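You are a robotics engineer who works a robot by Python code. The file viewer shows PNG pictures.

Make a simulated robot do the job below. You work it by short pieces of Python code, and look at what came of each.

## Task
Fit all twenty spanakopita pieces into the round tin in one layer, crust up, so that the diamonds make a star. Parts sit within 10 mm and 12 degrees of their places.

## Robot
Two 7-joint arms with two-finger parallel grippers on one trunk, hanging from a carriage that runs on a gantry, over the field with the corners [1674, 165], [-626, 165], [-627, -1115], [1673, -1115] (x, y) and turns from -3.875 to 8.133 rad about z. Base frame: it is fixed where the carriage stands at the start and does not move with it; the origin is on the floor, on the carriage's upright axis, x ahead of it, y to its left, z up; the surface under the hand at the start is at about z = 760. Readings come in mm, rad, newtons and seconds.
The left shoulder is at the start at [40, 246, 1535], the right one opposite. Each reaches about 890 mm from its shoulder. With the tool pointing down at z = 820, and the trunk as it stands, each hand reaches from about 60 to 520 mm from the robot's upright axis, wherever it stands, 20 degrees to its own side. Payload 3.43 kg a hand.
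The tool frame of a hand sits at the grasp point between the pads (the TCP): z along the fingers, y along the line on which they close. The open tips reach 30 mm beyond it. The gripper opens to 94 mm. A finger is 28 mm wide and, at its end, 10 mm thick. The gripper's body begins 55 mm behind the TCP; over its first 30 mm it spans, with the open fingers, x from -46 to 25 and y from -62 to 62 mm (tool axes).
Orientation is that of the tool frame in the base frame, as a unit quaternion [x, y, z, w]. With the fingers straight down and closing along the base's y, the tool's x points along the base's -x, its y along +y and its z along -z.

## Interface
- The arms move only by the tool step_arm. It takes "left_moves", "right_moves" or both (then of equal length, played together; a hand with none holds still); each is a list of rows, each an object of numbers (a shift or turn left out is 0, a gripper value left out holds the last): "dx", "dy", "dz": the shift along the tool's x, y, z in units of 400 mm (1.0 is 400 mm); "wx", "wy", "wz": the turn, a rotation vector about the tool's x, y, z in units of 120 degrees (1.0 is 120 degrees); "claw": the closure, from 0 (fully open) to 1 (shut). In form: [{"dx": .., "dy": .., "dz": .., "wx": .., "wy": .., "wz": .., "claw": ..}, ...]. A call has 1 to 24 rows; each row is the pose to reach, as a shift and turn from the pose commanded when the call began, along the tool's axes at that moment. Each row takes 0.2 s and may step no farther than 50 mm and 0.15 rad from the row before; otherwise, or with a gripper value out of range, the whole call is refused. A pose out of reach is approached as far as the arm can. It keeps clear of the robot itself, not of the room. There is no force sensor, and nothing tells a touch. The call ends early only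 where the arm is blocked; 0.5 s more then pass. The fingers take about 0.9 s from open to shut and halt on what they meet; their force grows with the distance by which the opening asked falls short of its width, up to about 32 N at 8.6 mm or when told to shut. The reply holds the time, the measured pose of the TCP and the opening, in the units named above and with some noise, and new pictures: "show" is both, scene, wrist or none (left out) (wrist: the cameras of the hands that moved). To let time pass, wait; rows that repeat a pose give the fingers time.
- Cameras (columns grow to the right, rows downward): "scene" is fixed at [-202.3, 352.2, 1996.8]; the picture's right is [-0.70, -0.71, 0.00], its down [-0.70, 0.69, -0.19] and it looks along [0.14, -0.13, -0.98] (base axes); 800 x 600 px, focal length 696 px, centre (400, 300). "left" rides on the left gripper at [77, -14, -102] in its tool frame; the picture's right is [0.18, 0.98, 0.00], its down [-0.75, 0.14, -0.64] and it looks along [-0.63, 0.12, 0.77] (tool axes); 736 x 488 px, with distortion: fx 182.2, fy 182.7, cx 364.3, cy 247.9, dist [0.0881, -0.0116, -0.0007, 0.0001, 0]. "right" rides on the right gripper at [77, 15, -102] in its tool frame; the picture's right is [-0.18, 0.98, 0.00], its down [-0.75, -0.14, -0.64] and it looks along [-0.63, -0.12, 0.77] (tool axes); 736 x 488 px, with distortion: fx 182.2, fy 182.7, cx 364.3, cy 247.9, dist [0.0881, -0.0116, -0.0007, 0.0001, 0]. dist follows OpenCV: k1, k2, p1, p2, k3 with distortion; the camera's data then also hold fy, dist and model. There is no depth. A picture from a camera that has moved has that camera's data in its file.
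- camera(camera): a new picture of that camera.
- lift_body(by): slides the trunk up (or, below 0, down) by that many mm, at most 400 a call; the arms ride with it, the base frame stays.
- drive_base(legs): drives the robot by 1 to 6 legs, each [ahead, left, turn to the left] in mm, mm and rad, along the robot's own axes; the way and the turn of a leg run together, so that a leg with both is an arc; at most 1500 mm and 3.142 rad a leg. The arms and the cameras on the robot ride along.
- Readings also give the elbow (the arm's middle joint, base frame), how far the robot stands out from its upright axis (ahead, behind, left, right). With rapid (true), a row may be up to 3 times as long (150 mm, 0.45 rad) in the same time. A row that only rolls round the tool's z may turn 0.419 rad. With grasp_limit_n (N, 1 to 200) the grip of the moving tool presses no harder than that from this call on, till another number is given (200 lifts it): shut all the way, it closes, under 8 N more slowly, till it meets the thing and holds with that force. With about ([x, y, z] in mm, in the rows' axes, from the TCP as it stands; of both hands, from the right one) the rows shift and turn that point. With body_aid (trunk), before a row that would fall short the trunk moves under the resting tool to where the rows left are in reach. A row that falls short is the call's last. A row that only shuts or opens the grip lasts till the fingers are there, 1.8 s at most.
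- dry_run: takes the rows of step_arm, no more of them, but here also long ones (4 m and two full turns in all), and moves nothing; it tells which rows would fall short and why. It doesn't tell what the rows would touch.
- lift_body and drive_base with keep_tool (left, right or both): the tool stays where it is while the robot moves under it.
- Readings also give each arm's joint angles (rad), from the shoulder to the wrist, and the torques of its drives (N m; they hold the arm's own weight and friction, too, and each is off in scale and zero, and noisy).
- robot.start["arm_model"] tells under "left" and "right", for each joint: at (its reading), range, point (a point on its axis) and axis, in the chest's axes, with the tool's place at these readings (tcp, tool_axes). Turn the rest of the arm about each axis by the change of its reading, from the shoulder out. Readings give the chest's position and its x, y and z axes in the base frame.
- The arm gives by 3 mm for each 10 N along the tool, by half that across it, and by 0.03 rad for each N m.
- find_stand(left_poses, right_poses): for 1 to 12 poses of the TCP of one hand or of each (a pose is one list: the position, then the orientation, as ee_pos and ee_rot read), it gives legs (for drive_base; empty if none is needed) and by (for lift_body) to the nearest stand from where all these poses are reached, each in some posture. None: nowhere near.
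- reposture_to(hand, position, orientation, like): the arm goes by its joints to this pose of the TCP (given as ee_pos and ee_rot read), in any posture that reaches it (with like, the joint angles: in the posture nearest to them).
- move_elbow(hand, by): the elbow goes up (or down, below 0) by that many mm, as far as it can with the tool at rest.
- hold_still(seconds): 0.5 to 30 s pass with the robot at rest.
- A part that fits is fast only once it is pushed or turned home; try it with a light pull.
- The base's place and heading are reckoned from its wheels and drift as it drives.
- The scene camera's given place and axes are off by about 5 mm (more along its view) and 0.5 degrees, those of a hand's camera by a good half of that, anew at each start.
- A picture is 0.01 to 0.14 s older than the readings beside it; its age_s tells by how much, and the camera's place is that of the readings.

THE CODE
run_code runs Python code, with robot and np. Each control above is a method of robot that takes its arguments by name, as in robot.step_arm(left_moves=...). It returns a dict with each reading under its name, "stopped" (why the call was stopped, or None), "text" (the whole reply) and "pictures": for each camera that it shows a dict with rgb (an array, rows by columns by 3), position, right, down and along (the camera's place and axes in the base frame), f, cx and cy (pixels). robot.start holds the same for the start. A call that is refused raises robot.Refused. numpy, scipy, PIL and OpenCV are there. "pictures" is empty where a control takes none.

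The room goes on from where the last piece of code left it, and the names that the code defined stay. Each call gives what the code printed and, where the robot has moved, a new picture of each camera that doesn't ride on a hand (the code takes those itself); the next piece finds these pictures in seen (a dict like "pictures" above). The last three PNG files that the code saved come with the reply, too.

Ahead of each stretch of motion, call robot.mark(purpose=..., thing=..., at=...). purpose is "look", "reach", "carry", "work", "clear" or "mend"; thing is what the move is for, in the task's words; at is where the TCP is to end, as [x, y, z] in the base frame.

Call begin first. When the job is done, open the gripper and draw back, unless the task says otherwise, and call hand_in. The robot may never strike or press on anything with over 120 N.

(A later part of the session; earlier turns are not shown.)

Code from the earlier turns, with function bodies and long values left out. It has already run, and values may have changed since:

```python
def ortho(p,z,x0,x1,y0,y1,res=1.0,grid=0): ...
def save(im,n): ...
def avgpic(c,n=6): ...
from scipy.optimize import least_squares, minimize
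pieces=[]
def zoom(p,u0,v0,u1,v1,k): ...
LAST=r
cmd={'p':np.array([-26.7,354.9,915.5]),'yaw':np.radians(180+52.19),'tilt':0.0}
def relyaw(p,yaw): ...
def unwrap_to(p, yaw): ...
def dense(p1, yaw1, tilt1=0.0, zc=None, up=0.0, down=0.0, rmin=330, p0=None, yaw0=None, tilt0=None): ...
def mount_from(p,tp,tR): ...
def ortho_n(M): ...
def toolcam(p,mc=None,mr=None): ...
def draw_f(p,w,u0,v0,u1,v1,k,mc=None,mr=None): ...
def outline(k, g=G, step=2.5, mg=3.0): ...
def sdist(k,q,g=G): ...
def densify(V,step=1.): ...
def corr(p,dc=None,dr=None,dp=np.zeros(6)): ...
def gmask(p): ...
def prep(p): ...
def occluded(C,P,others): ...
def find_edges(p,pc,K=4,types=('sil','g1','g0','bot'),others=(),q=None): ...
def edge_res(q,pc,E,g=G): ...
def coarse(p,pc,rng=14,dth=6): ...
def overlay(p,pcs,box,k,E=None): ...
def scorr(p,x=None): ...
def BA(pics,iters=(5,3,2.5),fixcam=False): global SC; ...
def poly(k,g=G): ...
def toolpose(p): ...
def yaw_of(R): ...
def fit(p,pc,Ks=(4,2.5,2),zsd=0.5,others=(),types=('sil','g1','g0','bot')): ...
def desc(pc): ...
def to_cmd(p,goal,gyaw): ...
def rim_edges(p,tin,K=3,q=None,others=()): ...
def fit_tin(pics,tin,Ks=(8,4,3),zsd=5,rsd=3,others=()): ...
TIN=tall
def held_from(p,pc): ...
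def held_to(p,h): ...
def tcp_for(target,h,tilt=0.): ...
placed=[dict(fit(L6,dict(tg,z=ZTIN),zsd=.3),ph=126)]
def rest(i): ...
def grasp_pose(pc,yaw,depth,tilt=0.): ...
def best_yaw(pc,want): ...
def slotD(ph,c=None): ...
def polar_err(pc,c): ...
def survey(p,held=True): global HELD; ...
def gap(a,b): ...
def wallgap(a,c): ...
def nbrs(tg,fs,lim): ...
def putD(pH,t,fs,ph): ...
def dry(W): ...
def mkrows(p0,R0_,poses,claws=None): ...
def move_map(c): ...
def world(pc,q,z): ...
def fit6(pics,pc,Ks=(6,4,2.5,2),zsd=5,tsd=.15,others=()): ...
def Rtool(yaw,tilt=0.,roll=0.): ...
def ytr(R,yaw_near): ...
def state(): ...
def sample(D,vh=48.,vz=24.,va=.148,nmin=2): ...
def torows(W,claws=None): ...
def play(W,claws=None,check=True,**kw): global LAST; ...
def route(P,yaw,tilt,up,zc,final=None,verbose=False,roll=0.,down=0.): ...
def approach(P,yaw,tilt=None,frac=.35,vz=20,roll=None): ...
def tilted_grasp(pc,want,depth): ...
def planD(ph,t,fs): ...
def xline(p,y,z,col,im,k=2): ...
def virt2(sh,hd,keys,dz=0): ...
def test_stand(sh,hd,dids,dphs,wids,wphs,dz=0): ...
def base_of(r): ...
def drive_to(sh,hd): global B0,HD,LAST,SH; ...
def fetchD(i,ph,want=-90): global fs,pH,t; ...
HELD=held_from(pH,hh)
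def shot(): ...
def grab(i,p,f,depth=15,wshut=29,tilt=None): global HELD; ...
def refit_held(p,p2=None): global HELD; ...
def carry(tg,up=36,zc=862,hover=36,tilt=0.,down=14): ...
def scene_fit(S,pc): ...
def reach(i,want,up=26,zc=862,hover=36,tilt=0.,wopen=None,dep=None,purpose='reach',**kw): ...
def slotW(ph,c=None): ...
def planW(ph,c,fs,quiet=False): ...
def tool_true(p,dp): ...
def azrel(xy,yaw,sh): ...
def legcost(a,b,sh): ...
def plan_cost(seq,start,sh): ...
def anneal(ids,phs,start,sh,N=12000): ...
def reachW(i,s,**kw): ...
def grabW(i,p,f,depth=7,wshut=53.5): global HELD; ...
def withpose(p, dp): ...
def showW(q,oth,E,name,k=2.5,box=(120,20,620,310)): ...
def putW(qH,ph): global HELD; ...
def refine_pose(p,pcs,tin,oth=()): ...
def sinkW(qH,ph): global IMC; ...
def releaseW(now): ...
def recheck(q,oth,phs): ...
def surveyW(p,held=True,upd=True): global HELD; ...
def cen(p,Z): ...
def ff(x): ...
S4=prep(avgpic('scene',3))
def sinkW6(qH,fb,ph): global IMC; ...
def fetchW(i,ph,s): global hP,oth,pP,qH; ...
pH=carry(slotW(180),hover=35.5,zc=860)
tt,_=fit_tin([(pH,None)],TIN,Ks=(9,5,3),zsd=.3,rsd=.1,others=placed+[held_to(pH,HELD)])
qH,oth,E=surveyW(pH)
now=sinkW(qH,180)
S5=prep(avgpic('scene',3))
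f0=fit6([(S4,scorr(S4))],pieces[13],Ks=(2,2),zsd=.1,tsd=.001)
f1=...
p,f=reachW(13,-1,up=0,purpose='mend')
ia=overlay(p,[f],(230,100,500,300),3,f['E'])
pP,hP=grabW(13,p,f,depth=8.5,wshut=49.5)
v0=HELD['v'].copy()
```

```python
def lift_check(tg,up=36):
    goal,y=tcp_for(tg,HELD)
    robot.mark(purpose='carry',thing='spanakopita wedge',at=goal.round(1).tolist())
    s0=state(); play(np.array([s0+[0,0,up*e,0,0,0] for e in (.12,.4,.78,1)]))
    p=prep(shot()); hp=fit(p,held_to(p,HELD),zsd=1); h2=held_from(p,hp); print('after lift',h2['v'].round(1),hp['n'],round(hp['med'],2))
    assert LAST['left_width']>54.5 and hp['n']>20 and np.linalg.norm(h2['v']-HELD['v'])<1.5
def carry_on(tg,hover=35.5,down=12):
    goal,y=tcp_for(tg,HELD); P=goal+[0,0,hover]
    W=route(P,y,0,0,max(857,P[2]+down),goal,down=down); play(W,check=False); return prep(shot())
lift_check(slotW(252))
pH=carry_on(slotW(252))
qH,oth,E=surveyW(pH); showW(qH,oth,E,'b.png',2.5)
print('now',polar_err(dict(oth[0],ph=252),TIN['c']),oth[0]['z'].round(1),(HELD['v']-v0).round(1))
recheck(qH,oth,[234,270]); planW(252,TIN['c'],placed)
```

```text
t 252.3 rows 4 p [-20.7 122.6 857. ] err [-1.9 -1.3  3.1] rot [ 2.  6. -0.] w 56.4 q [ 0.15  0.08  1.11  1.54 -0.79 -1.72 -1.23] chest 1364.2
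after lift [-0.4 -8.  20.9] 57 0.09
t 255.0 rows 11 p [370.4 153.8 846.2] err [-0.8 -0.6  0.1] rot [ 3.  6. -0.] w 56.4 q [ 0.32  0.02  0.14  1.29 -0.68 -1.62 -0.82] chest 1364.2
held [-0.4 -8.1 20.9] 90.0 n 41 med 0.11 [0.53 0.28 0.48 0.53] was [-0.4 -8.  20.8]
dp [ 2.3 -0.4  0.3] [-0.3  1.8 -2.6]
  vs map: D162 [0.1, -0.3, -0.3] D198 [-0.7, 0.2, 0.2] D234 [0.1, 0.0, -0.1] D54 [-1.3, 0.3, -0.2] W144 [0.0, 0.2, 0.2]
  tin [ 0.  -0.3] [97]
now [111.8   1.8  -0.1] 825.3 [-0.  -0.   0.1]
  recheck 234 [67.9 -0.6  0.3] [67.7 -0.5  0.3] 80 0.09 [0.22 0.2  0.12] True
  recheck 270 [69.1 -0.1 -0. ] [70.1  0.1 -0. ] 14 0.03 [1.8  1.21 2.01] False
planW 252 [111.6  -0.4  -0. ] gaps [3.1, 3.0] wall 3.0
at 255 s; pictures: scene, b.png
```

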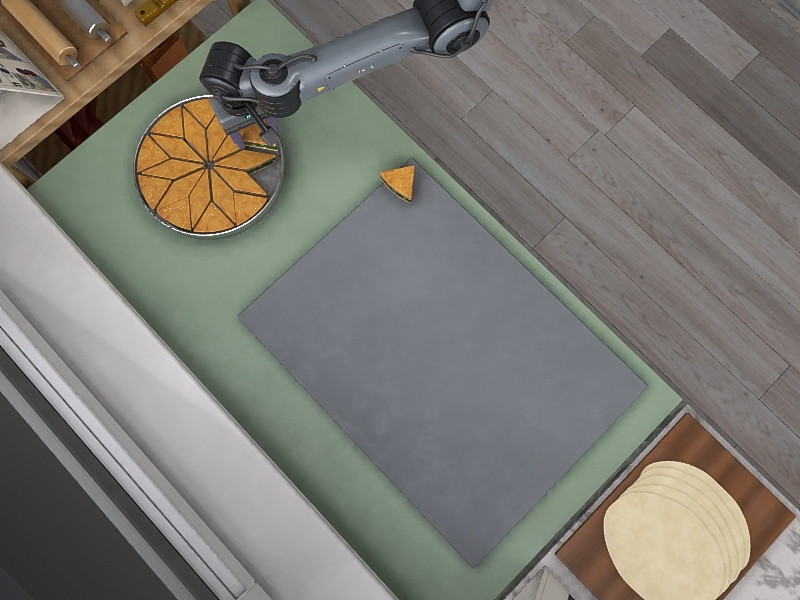

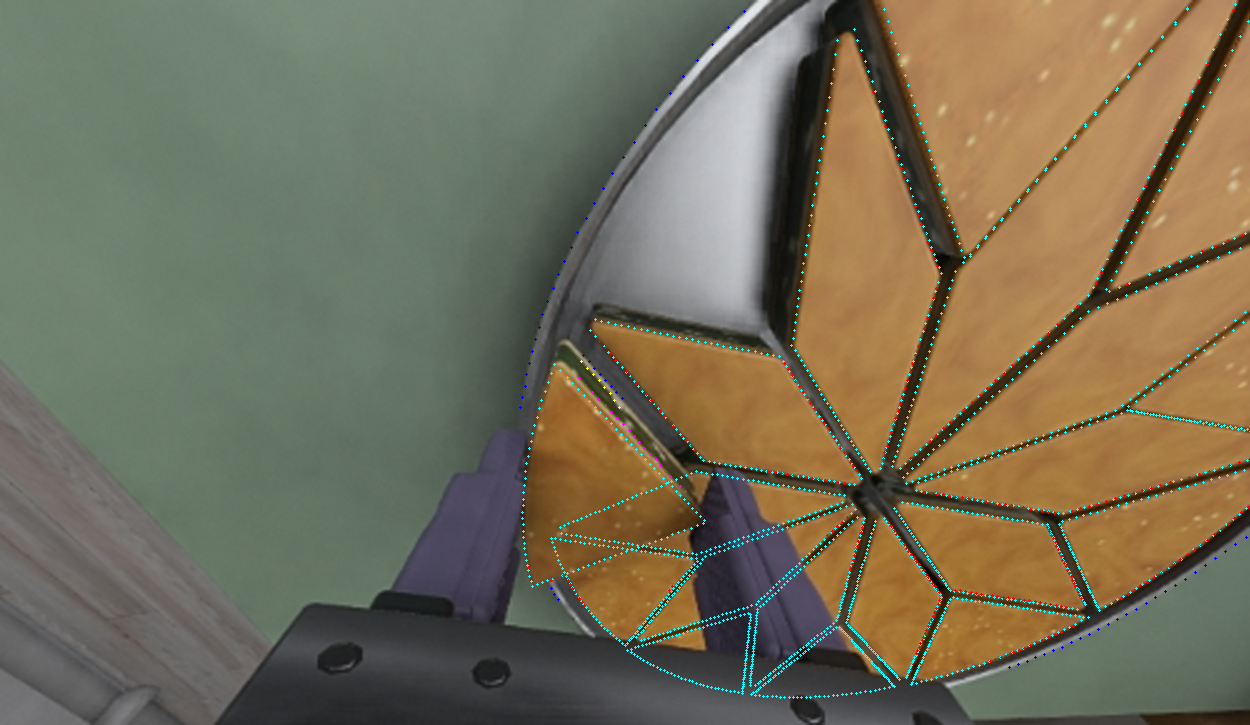

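```python
now=sinkW(qH,252); q,f=releaseW(now)
p,f=reachW(18,1,up=14)
ia=overlay(p,[f],(230,100,500,300),3,f['E']); save(ia,'a.png')
assert f['n']>30 and f['med']<.3 and abs(f['z']-798)<3
pP,hP=grabW(18,p,f,depth=8.,wshut=49.5); v0=HELD['v'].copy()
save(np.hstack([ia,overlay(pP,[hP],(230,100,500,300),3,hP['E'])]),'a.png')
assert 54.5<LAST['left_width']<60 and HELD['v'][2]<25
lift_check(slotW(216))
pH=carry_on(slotW(216))
qH,oth,E=surveyW(pH); showW(qH,oth,E,'b.png',2.5)
print('now',polar_err(dict(oth[0],ph=216),TIN['c']),oth[0]['z'].round(1),(HELD['v']-v0).round(1))
recheck(qH,oth,[234,198]); planW(216,TIN['c'],placed)
```

```text
planW 252 [111.6  -0.4  -0. ] gaps [3.1, 3.0] wall 3.0
shift [ -2.2   1.  -21.6] 0.0
t 256.2 rows 5 p [367.3 155.1 824.1] err [-1.7 -0.3 -0.5] rot [3. 4. 2.] w 56.4 q [ 0.32  0.06  0.1   1.22 -0.66 -1.54 -0.82] chest 1364.2
in fingers [-0.4 -8.1 20.9] 89.7 n 20 med 0.08 | at [111.3  -1.8  -0.3] z 803.2 gaps [1.7, 3.9] 2.9
t 257.0 rows 1 p [367.3 155.3 824.3] err [-1.7 -0.1 -0.3] rot [3. 4. 2.] w 63.3 q [ 0.32  0.06  0.1   1.22 -0.66 -1.54 -0.82] chest 1364.2
lies W c [368.5 147.1] th 251.8 z 789.0 n 53 med 0.03 sd [0.44 0.18 0.33 0.68] [111.2  -0.6  -0.2]
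t 260.2 rows 9 p [130.5   8.1 851.3] err [-1.1  0.3  2.4] rot [ 2.  4. -4.] w 72.3 q [-0.3  -0.15  0.49  2.01  0.11 -1.67 -1.58] chest 1364.5
seen W c [131.1  20.1] th 94.6 z 798.9 n 115 med 0.12 sd [0.28 0.16 0.27 0.53] shift [0.2 4.2]
t 262.2 rows 4 p [130.7  11.2 820. ] err [-1.8 -0.3  1.2] rot [2. 6. 0.] w 56.1 q [-0.28 -0.15  0.49  1.91  0.1  -1.59 -1.58] chest 1364.5
held [ 0.3  7.8 21.1] -90.2 n 92 med 0.09 z 798.5 [0.26 0.14 0.26 0.42]
t 263.5 rows 4 p [131.3  11.1 857.2] err [-1.2 -0.4  2.4] rot [2. 6. 0.] w 56.1 q [-0.3  -0.13  0.47  2.01  0.15 -1.69 -1.59] chest 1364.6
after lift [ 0.3  7.8 21.2] 92 0.09
t 267.1 rows 17 p [319.2 191.8 846.3] err [-0.2 -0.2 -0.1] rot [-2.  5.  1.] w 56.1 q [ 0.4   0.02  0.02  1.17  0.91 -1.58  0.22] chest 1364.6
held [ 0.1  7.6 20.9] -90.0 n 70 med 0.08 [0.22 0.21 0.29 0.44] was [ 0.3  7.8 21.1]
dp [ 0.4 -0.3  0. ] [-3.2  0.5 -1.5]
  vs map: D270 [0.1, 0.1, -0.3] D306 [0.1, -0.1, -0.2] D342 [0.1, 0.1, -0.2] D18 [0.3, 0.1, -0.1] D54 [-0.5, -0.1, -0.2] W252 [0.0, 0.0, 0.0]
  tin [-0.2 -0. ] [53]
now [111.8   0.6   0.1] 825.4 [-0.2 -0.2 -0.2]
  recheck 198 [68.5 -0.7 -0.5] [69.5 -0.5  0.2] 27 0.05 [0.64 0.53 0.55] False
  recheck 234 [67.8 -0.5  0.3] [68.6 -1.1 -0.2] 60 0.14 [0.3  0.31 0.21] True
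planW 216 [111.6  -1.1  -0.5] gaps [3.0, 3.0] wall 2.9
at 267 s; pictures: scene, c.png, a.png, b.png
```

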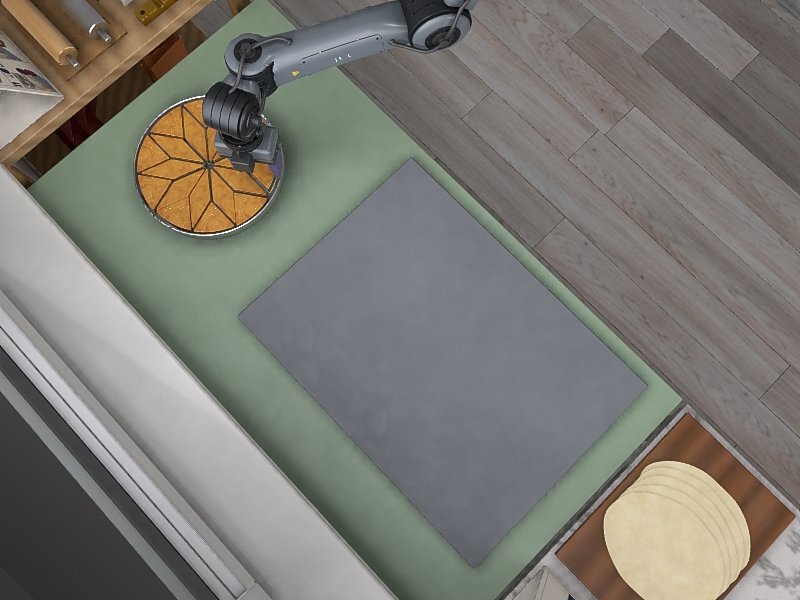

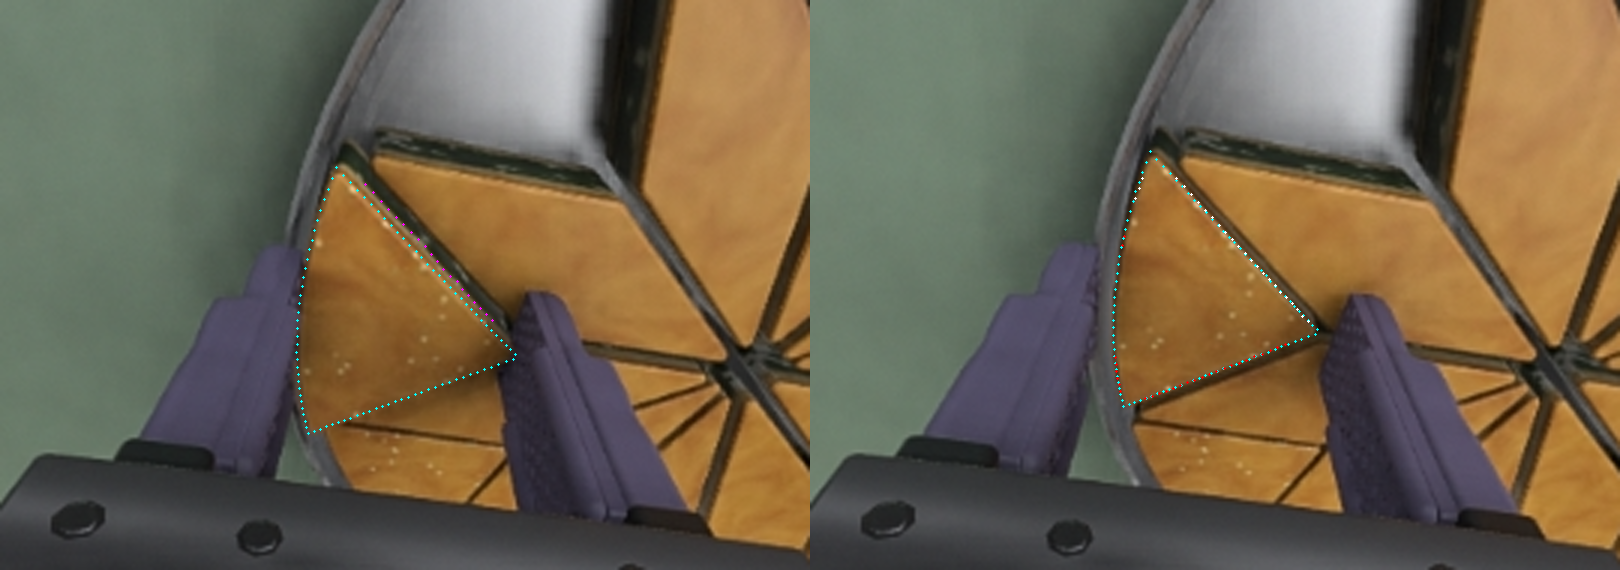

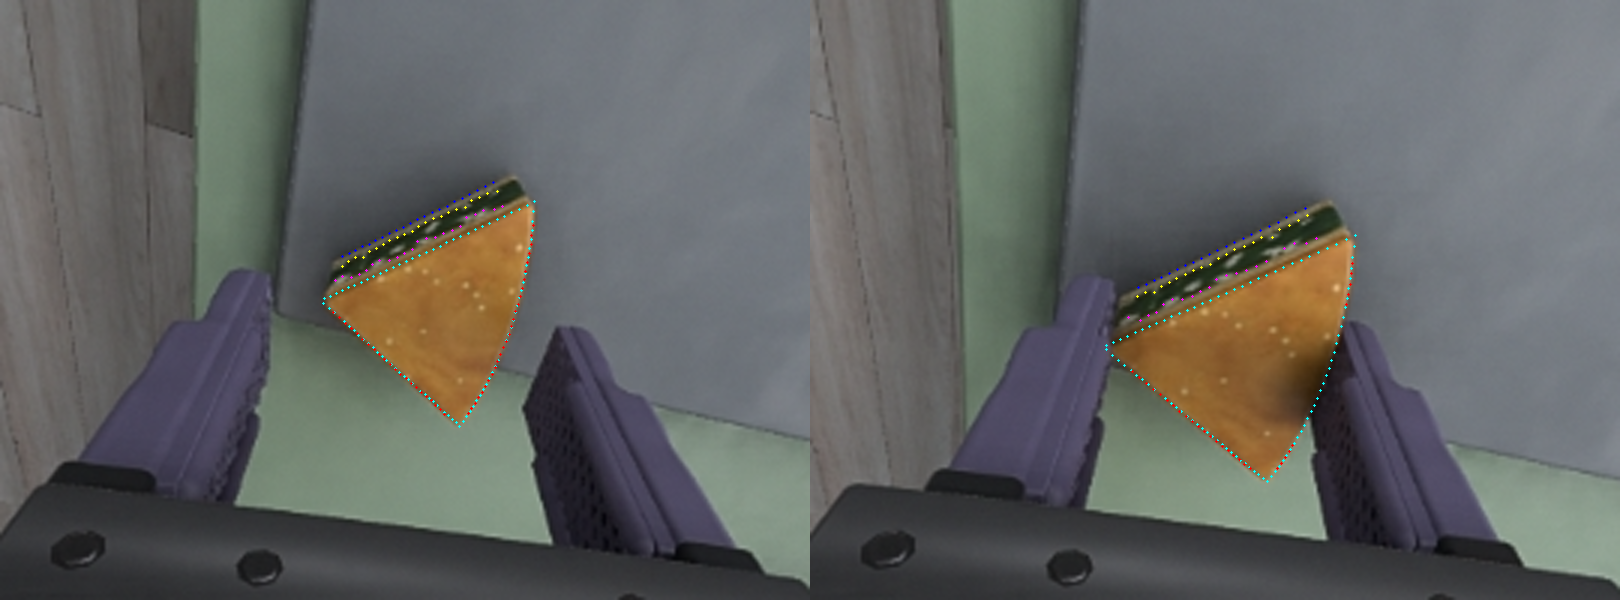

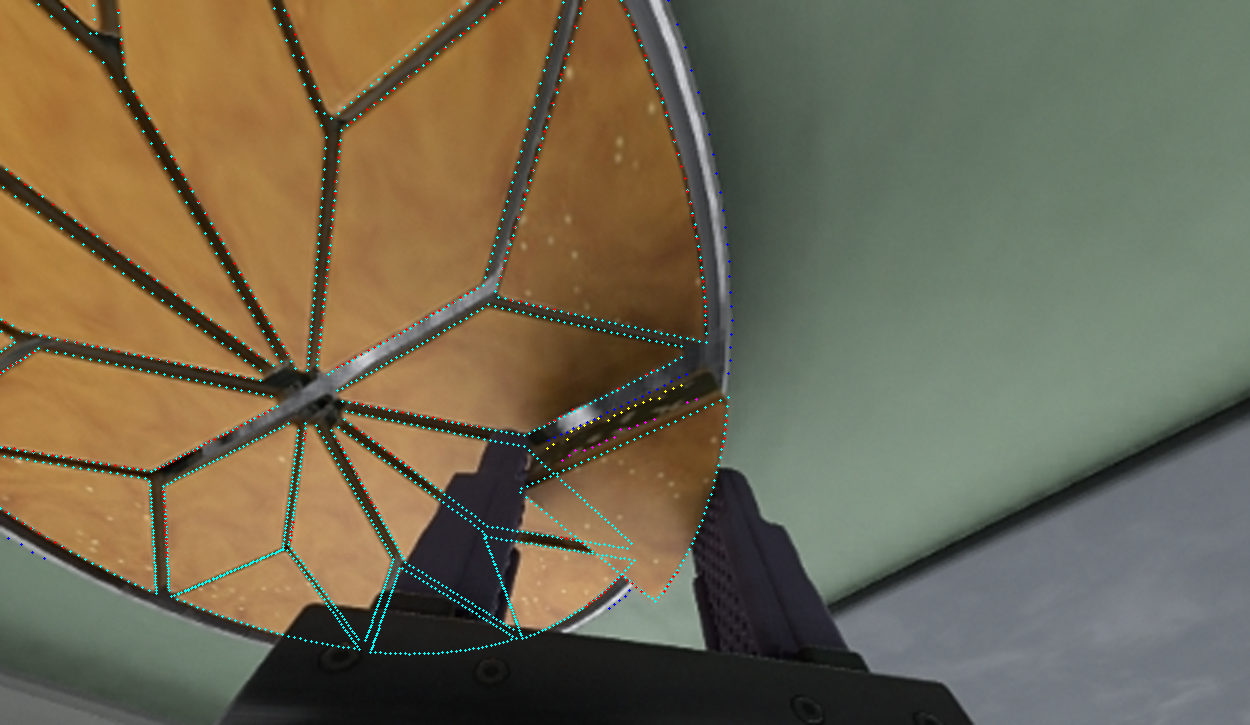

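```python
now=sinkW(qH,216); q,f=releaseW(now)
```

```text
planW 216 [111.6  -1.1  -0.5] gaps [3.0, 3.0] wall 2.9
shift [ -0.9   1.4 -21.6] -0.6
t 268.4 rows 5 p [317.  193.6 824.8] err [-1.4  0.2 -0. ] rot [ 1.  6. -0.] w 56.1 q [ 0.42 -0.02  0.1   1.1   0.85 -1.49  0.22] chest 1364.6
in fingers [ 0.1  7.6 20.8] -90.0 n 20 med 0.07 | at [111.6  -2.8  -0.5] z 804.0 gaps [1.7, 4.3] 2.4
t 269.4 rows 1 p [317.  193.3 824.9] err [-1.4 -0.1  0.1] rot [ 1.  6. -0.] w 63.3 q [ 0.42 -0.02  0.1   1.1   0.85 -1.49  0.22] chest 1364.6
lies W c [312.8 190.3] th 214.3 z 789.5 n 49 med 0.05 sd [1.07 0.27 0.44 2.56] [110.   -2.9  -1.7]
at 269 s; pictures: scene, c.png
```

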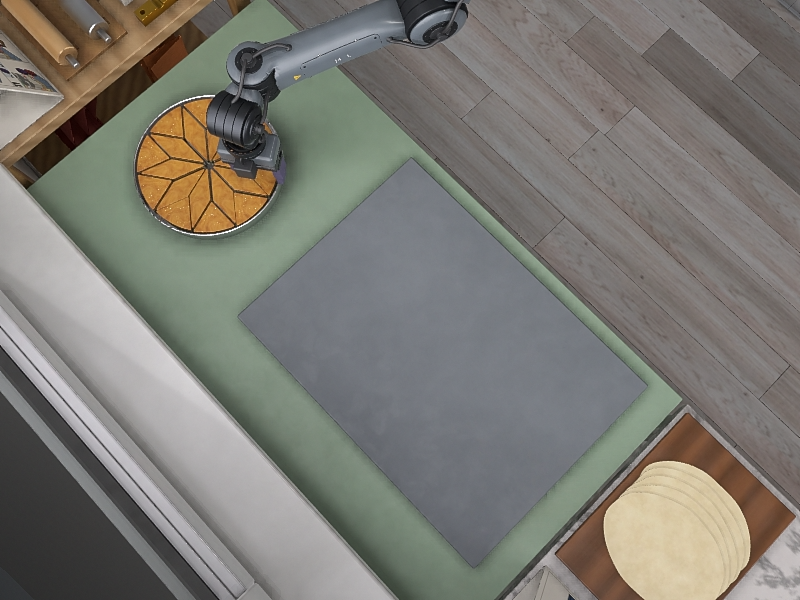

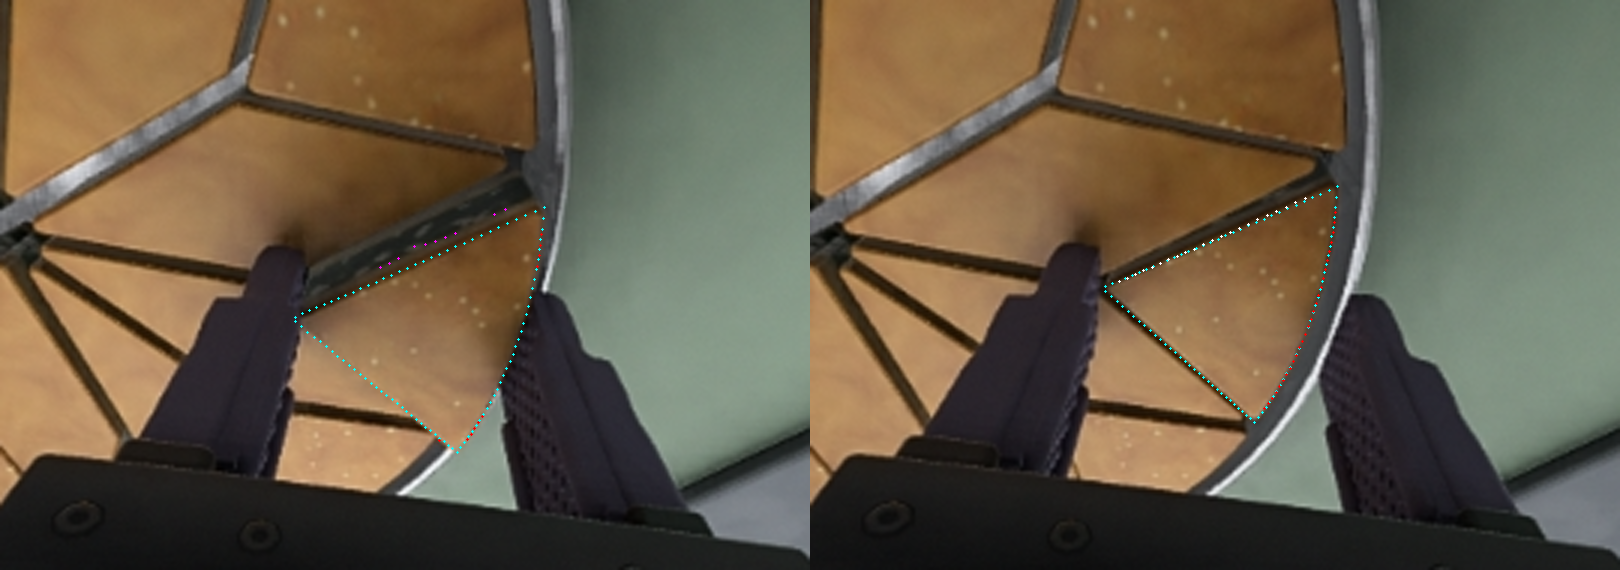

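```python
P=np.array([310,40,930.]); W=route(P,cmd['yaw']-np.radians(8),0,25,None)
robot.mark(purpose='clear',thing='round tin',at=P.tolist())
k=int(np.argmax(W[:,2]>=cmd['p'][2]+20))+1
play(W,[None]*k+[0.]*(len(W)-k),check=False)
SF=prep(avgpic('scene',6)); qs=scorr(SF)
tt,_=fit_tin([(SF,qs)],dict(TIN,c=np.array([404.,252.6]),z=793.2),Ks=(3,2),zsd=.1,rsd=.3); print('tin',tt['c'].round(2),tt['r'].round(1))
res=[]
for pc in placed:
    a=dict(pc,c=pc['c']-TIN['c']+tt['c'])
    E=None
    for K in (1.5,1.25):
        E=find_edges(SF,a,K,('sil','top'),(),qs)
        s=least_squares(lambda x:np.r_[edge_res(qs,dict(a,c=x[:2],th=x[2]/50),E)/.3,(x[:2]-a['c'])/2,(x[2]-a['th']*50)/2],[*a['c'],a['th']*50],loss='soft_l1'); a.update(c=s.x[:2],th=s.x[2]/50)
    e=polar_err(a,tt['c'])-[67.5 if pc['k']=='D' else 111.3,0,0]; m=polar_err(pc,TIN['c'])-[67.5 if pc['k']=='D' else 111.3,0,0]
    res.append(e); print(pc['k'],pc['ph'],'scene',e.round(1),'hand',m.round(1))
res=np.array(res); print(len(res),'max mm',np.hypot(res[:,0],res[:,1]).max().round(1),'max deg',abs(res[:,2]).max())
save(ortho(qs,790,245,565,92,412,.3),'a.png')
pF=prep(shot()); save(zoom(pF,150,60,580,320,3),'b.png')
```

```text
t 271.5 rows 8 p [308.7  41.5 931.1] err [-1.3  1.5  1.1] rot [3. 1. 2.] w 93.9 q [ 0.04  0.37 -0.42  1.95  0.94 -2.01  0.55] chest 1363.9
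tin [403.99 252.63] 138.9
D 126 scene [-1.8 -1.9  0.1] hand [-1.1 -0.8 -0.3]
D 162 scene [ 1.5 -0.4 -0.5] hand [ 1.  -0.1 -0.1]
D 198 scene [ 1.2 -0.3  0.2] hand [ 1.  -0.7 -0.5]
D 234 scene [0.3 0.  0.7] hand [ 0.7 -0.8  0. ]
D 270 scene [2.5 0.9 0.7] hand [ 1.6 -0.1 -0.1]
D 306 scene [-1.3 -0.7  0.2] hand [-2.1 -0.8  0.3]
D 342 scene [-2.3 -0.1 -0.3] hand [-0.2 -0.7  0. ]
D 18 scene [1.6 0.6 0.4] hand [1.5 0.1 0.3]
D 54 scene [-0.6  0.3 -0.5] hand [-0.2  0.3 -0.2]
D 90 scene [ 1.5  1.  -0.2] hand [ 2.6  1.5 -0.3]
W 144 scene [ 0.1 -1.2 -0.2] hand [-0.1 -1.1 -0.3]
W 72 scene [ 0.1  0.1 -0. ] hand [-0.1 -0.1 -0.5]
W 36 scene [1.5 0.9 0.4] hand [0.7 0.7 0. ]
W 288 scene [-1.3 -0.2 -0.2] hand [-1.4  0.4  0.3]
W 324 scene [ 0.5 -0.6  0.1] hand [-0.1 -1.  -0.4]
W 108 scene [-2.5 -1.6 -0.7] hand [-1.9 -0.6 -1. ]
W 0 scene [ 0.6 -0.7  0. ] hand [-0.2 -1.4 -0.1]
W 180 scene [-1.2 -4.  -0.6] hand [ 0.  -4.  -0.3]
W 252 scene [-0.5 -1.5  0. ] hand [ 0.  -1.3 -0.1]
W 216 scene [-1.7 -2.2 -1.4] hand [-1.6 -2.7 -1.8]
20 max mm 4.2 max deg 1.4
at 271 s; pictures: scene, a.png, b.png
```

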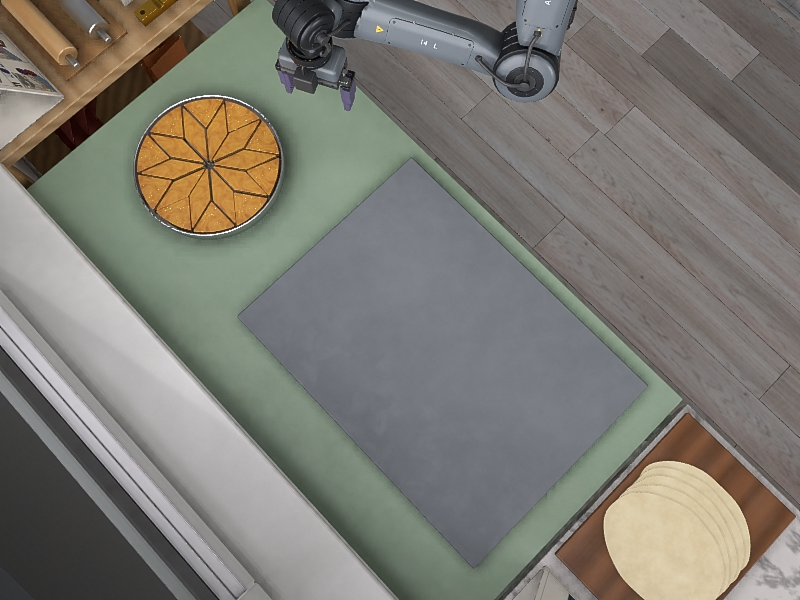

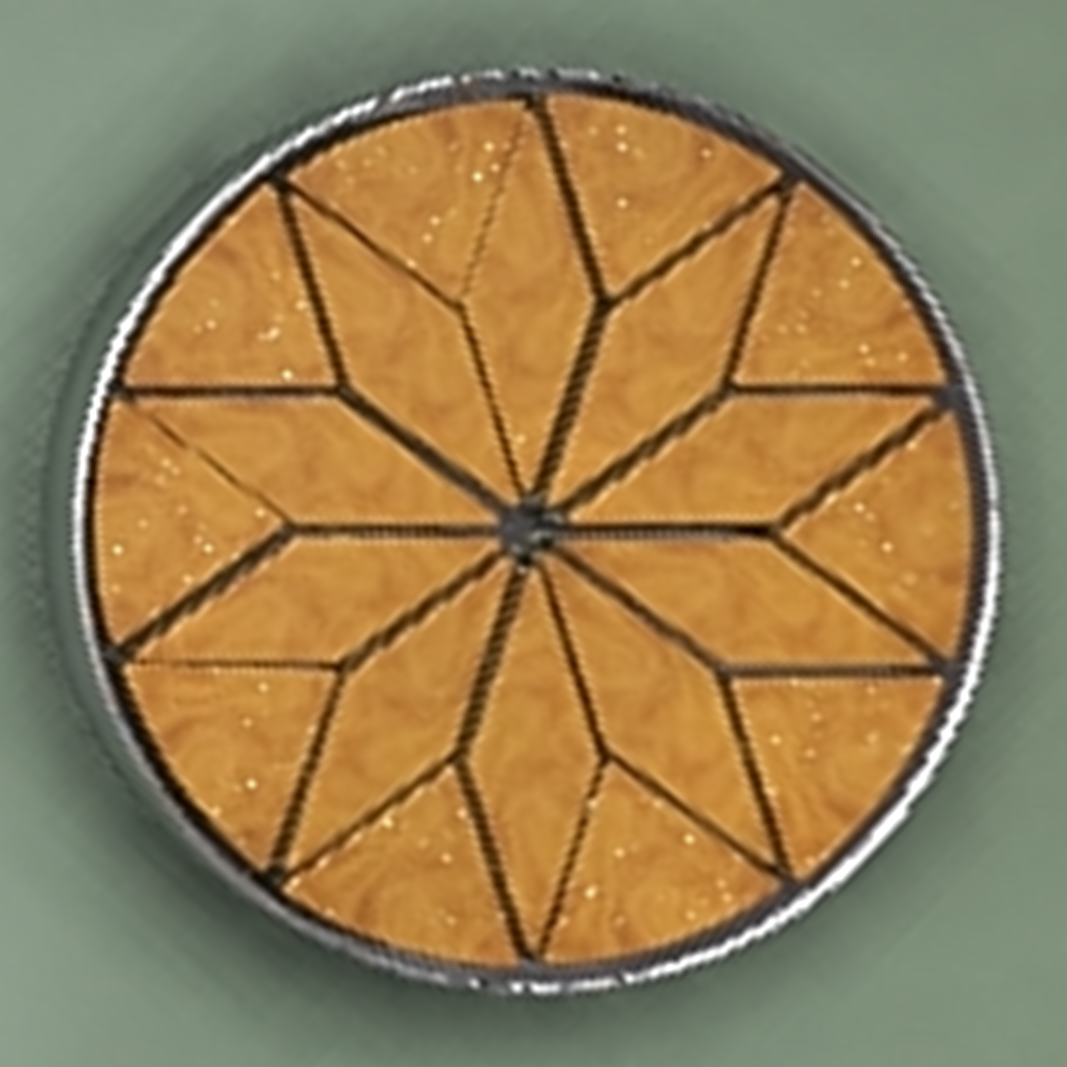

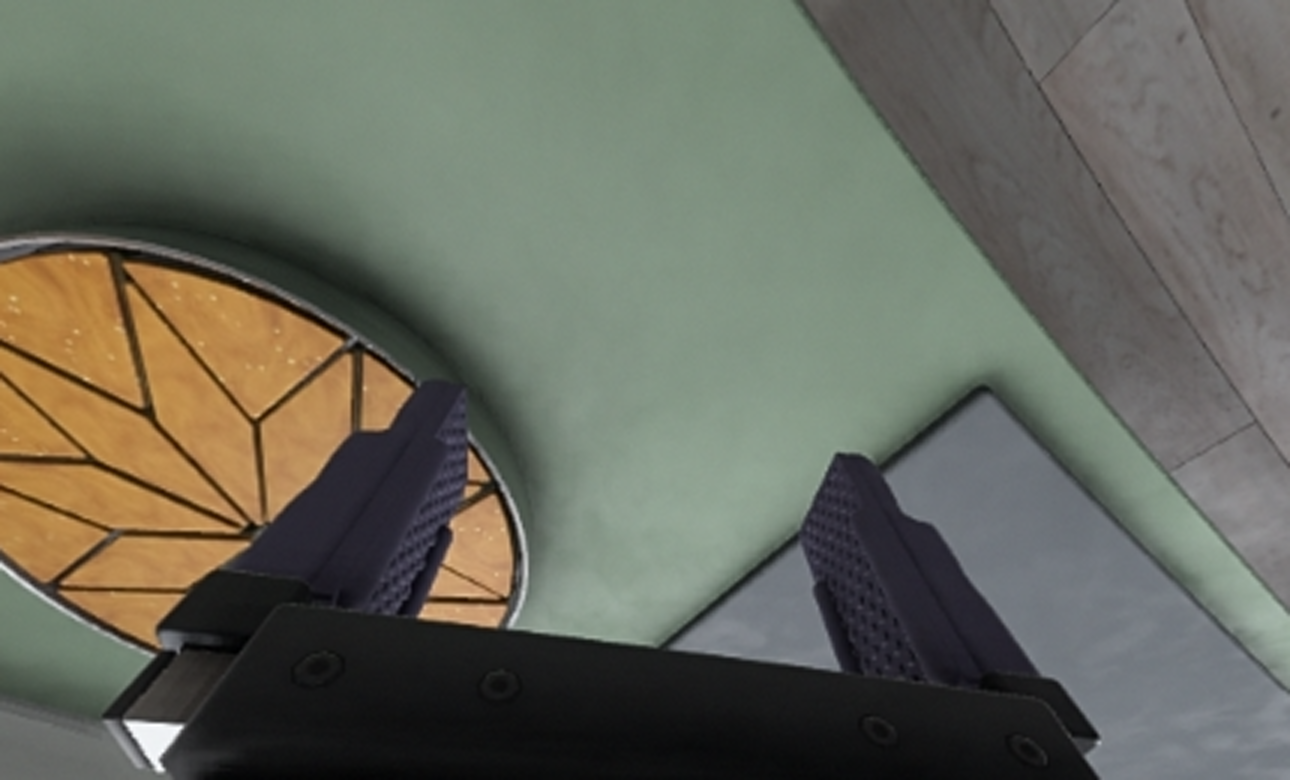

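Request:
hand_in()

```text
Handed in.
```

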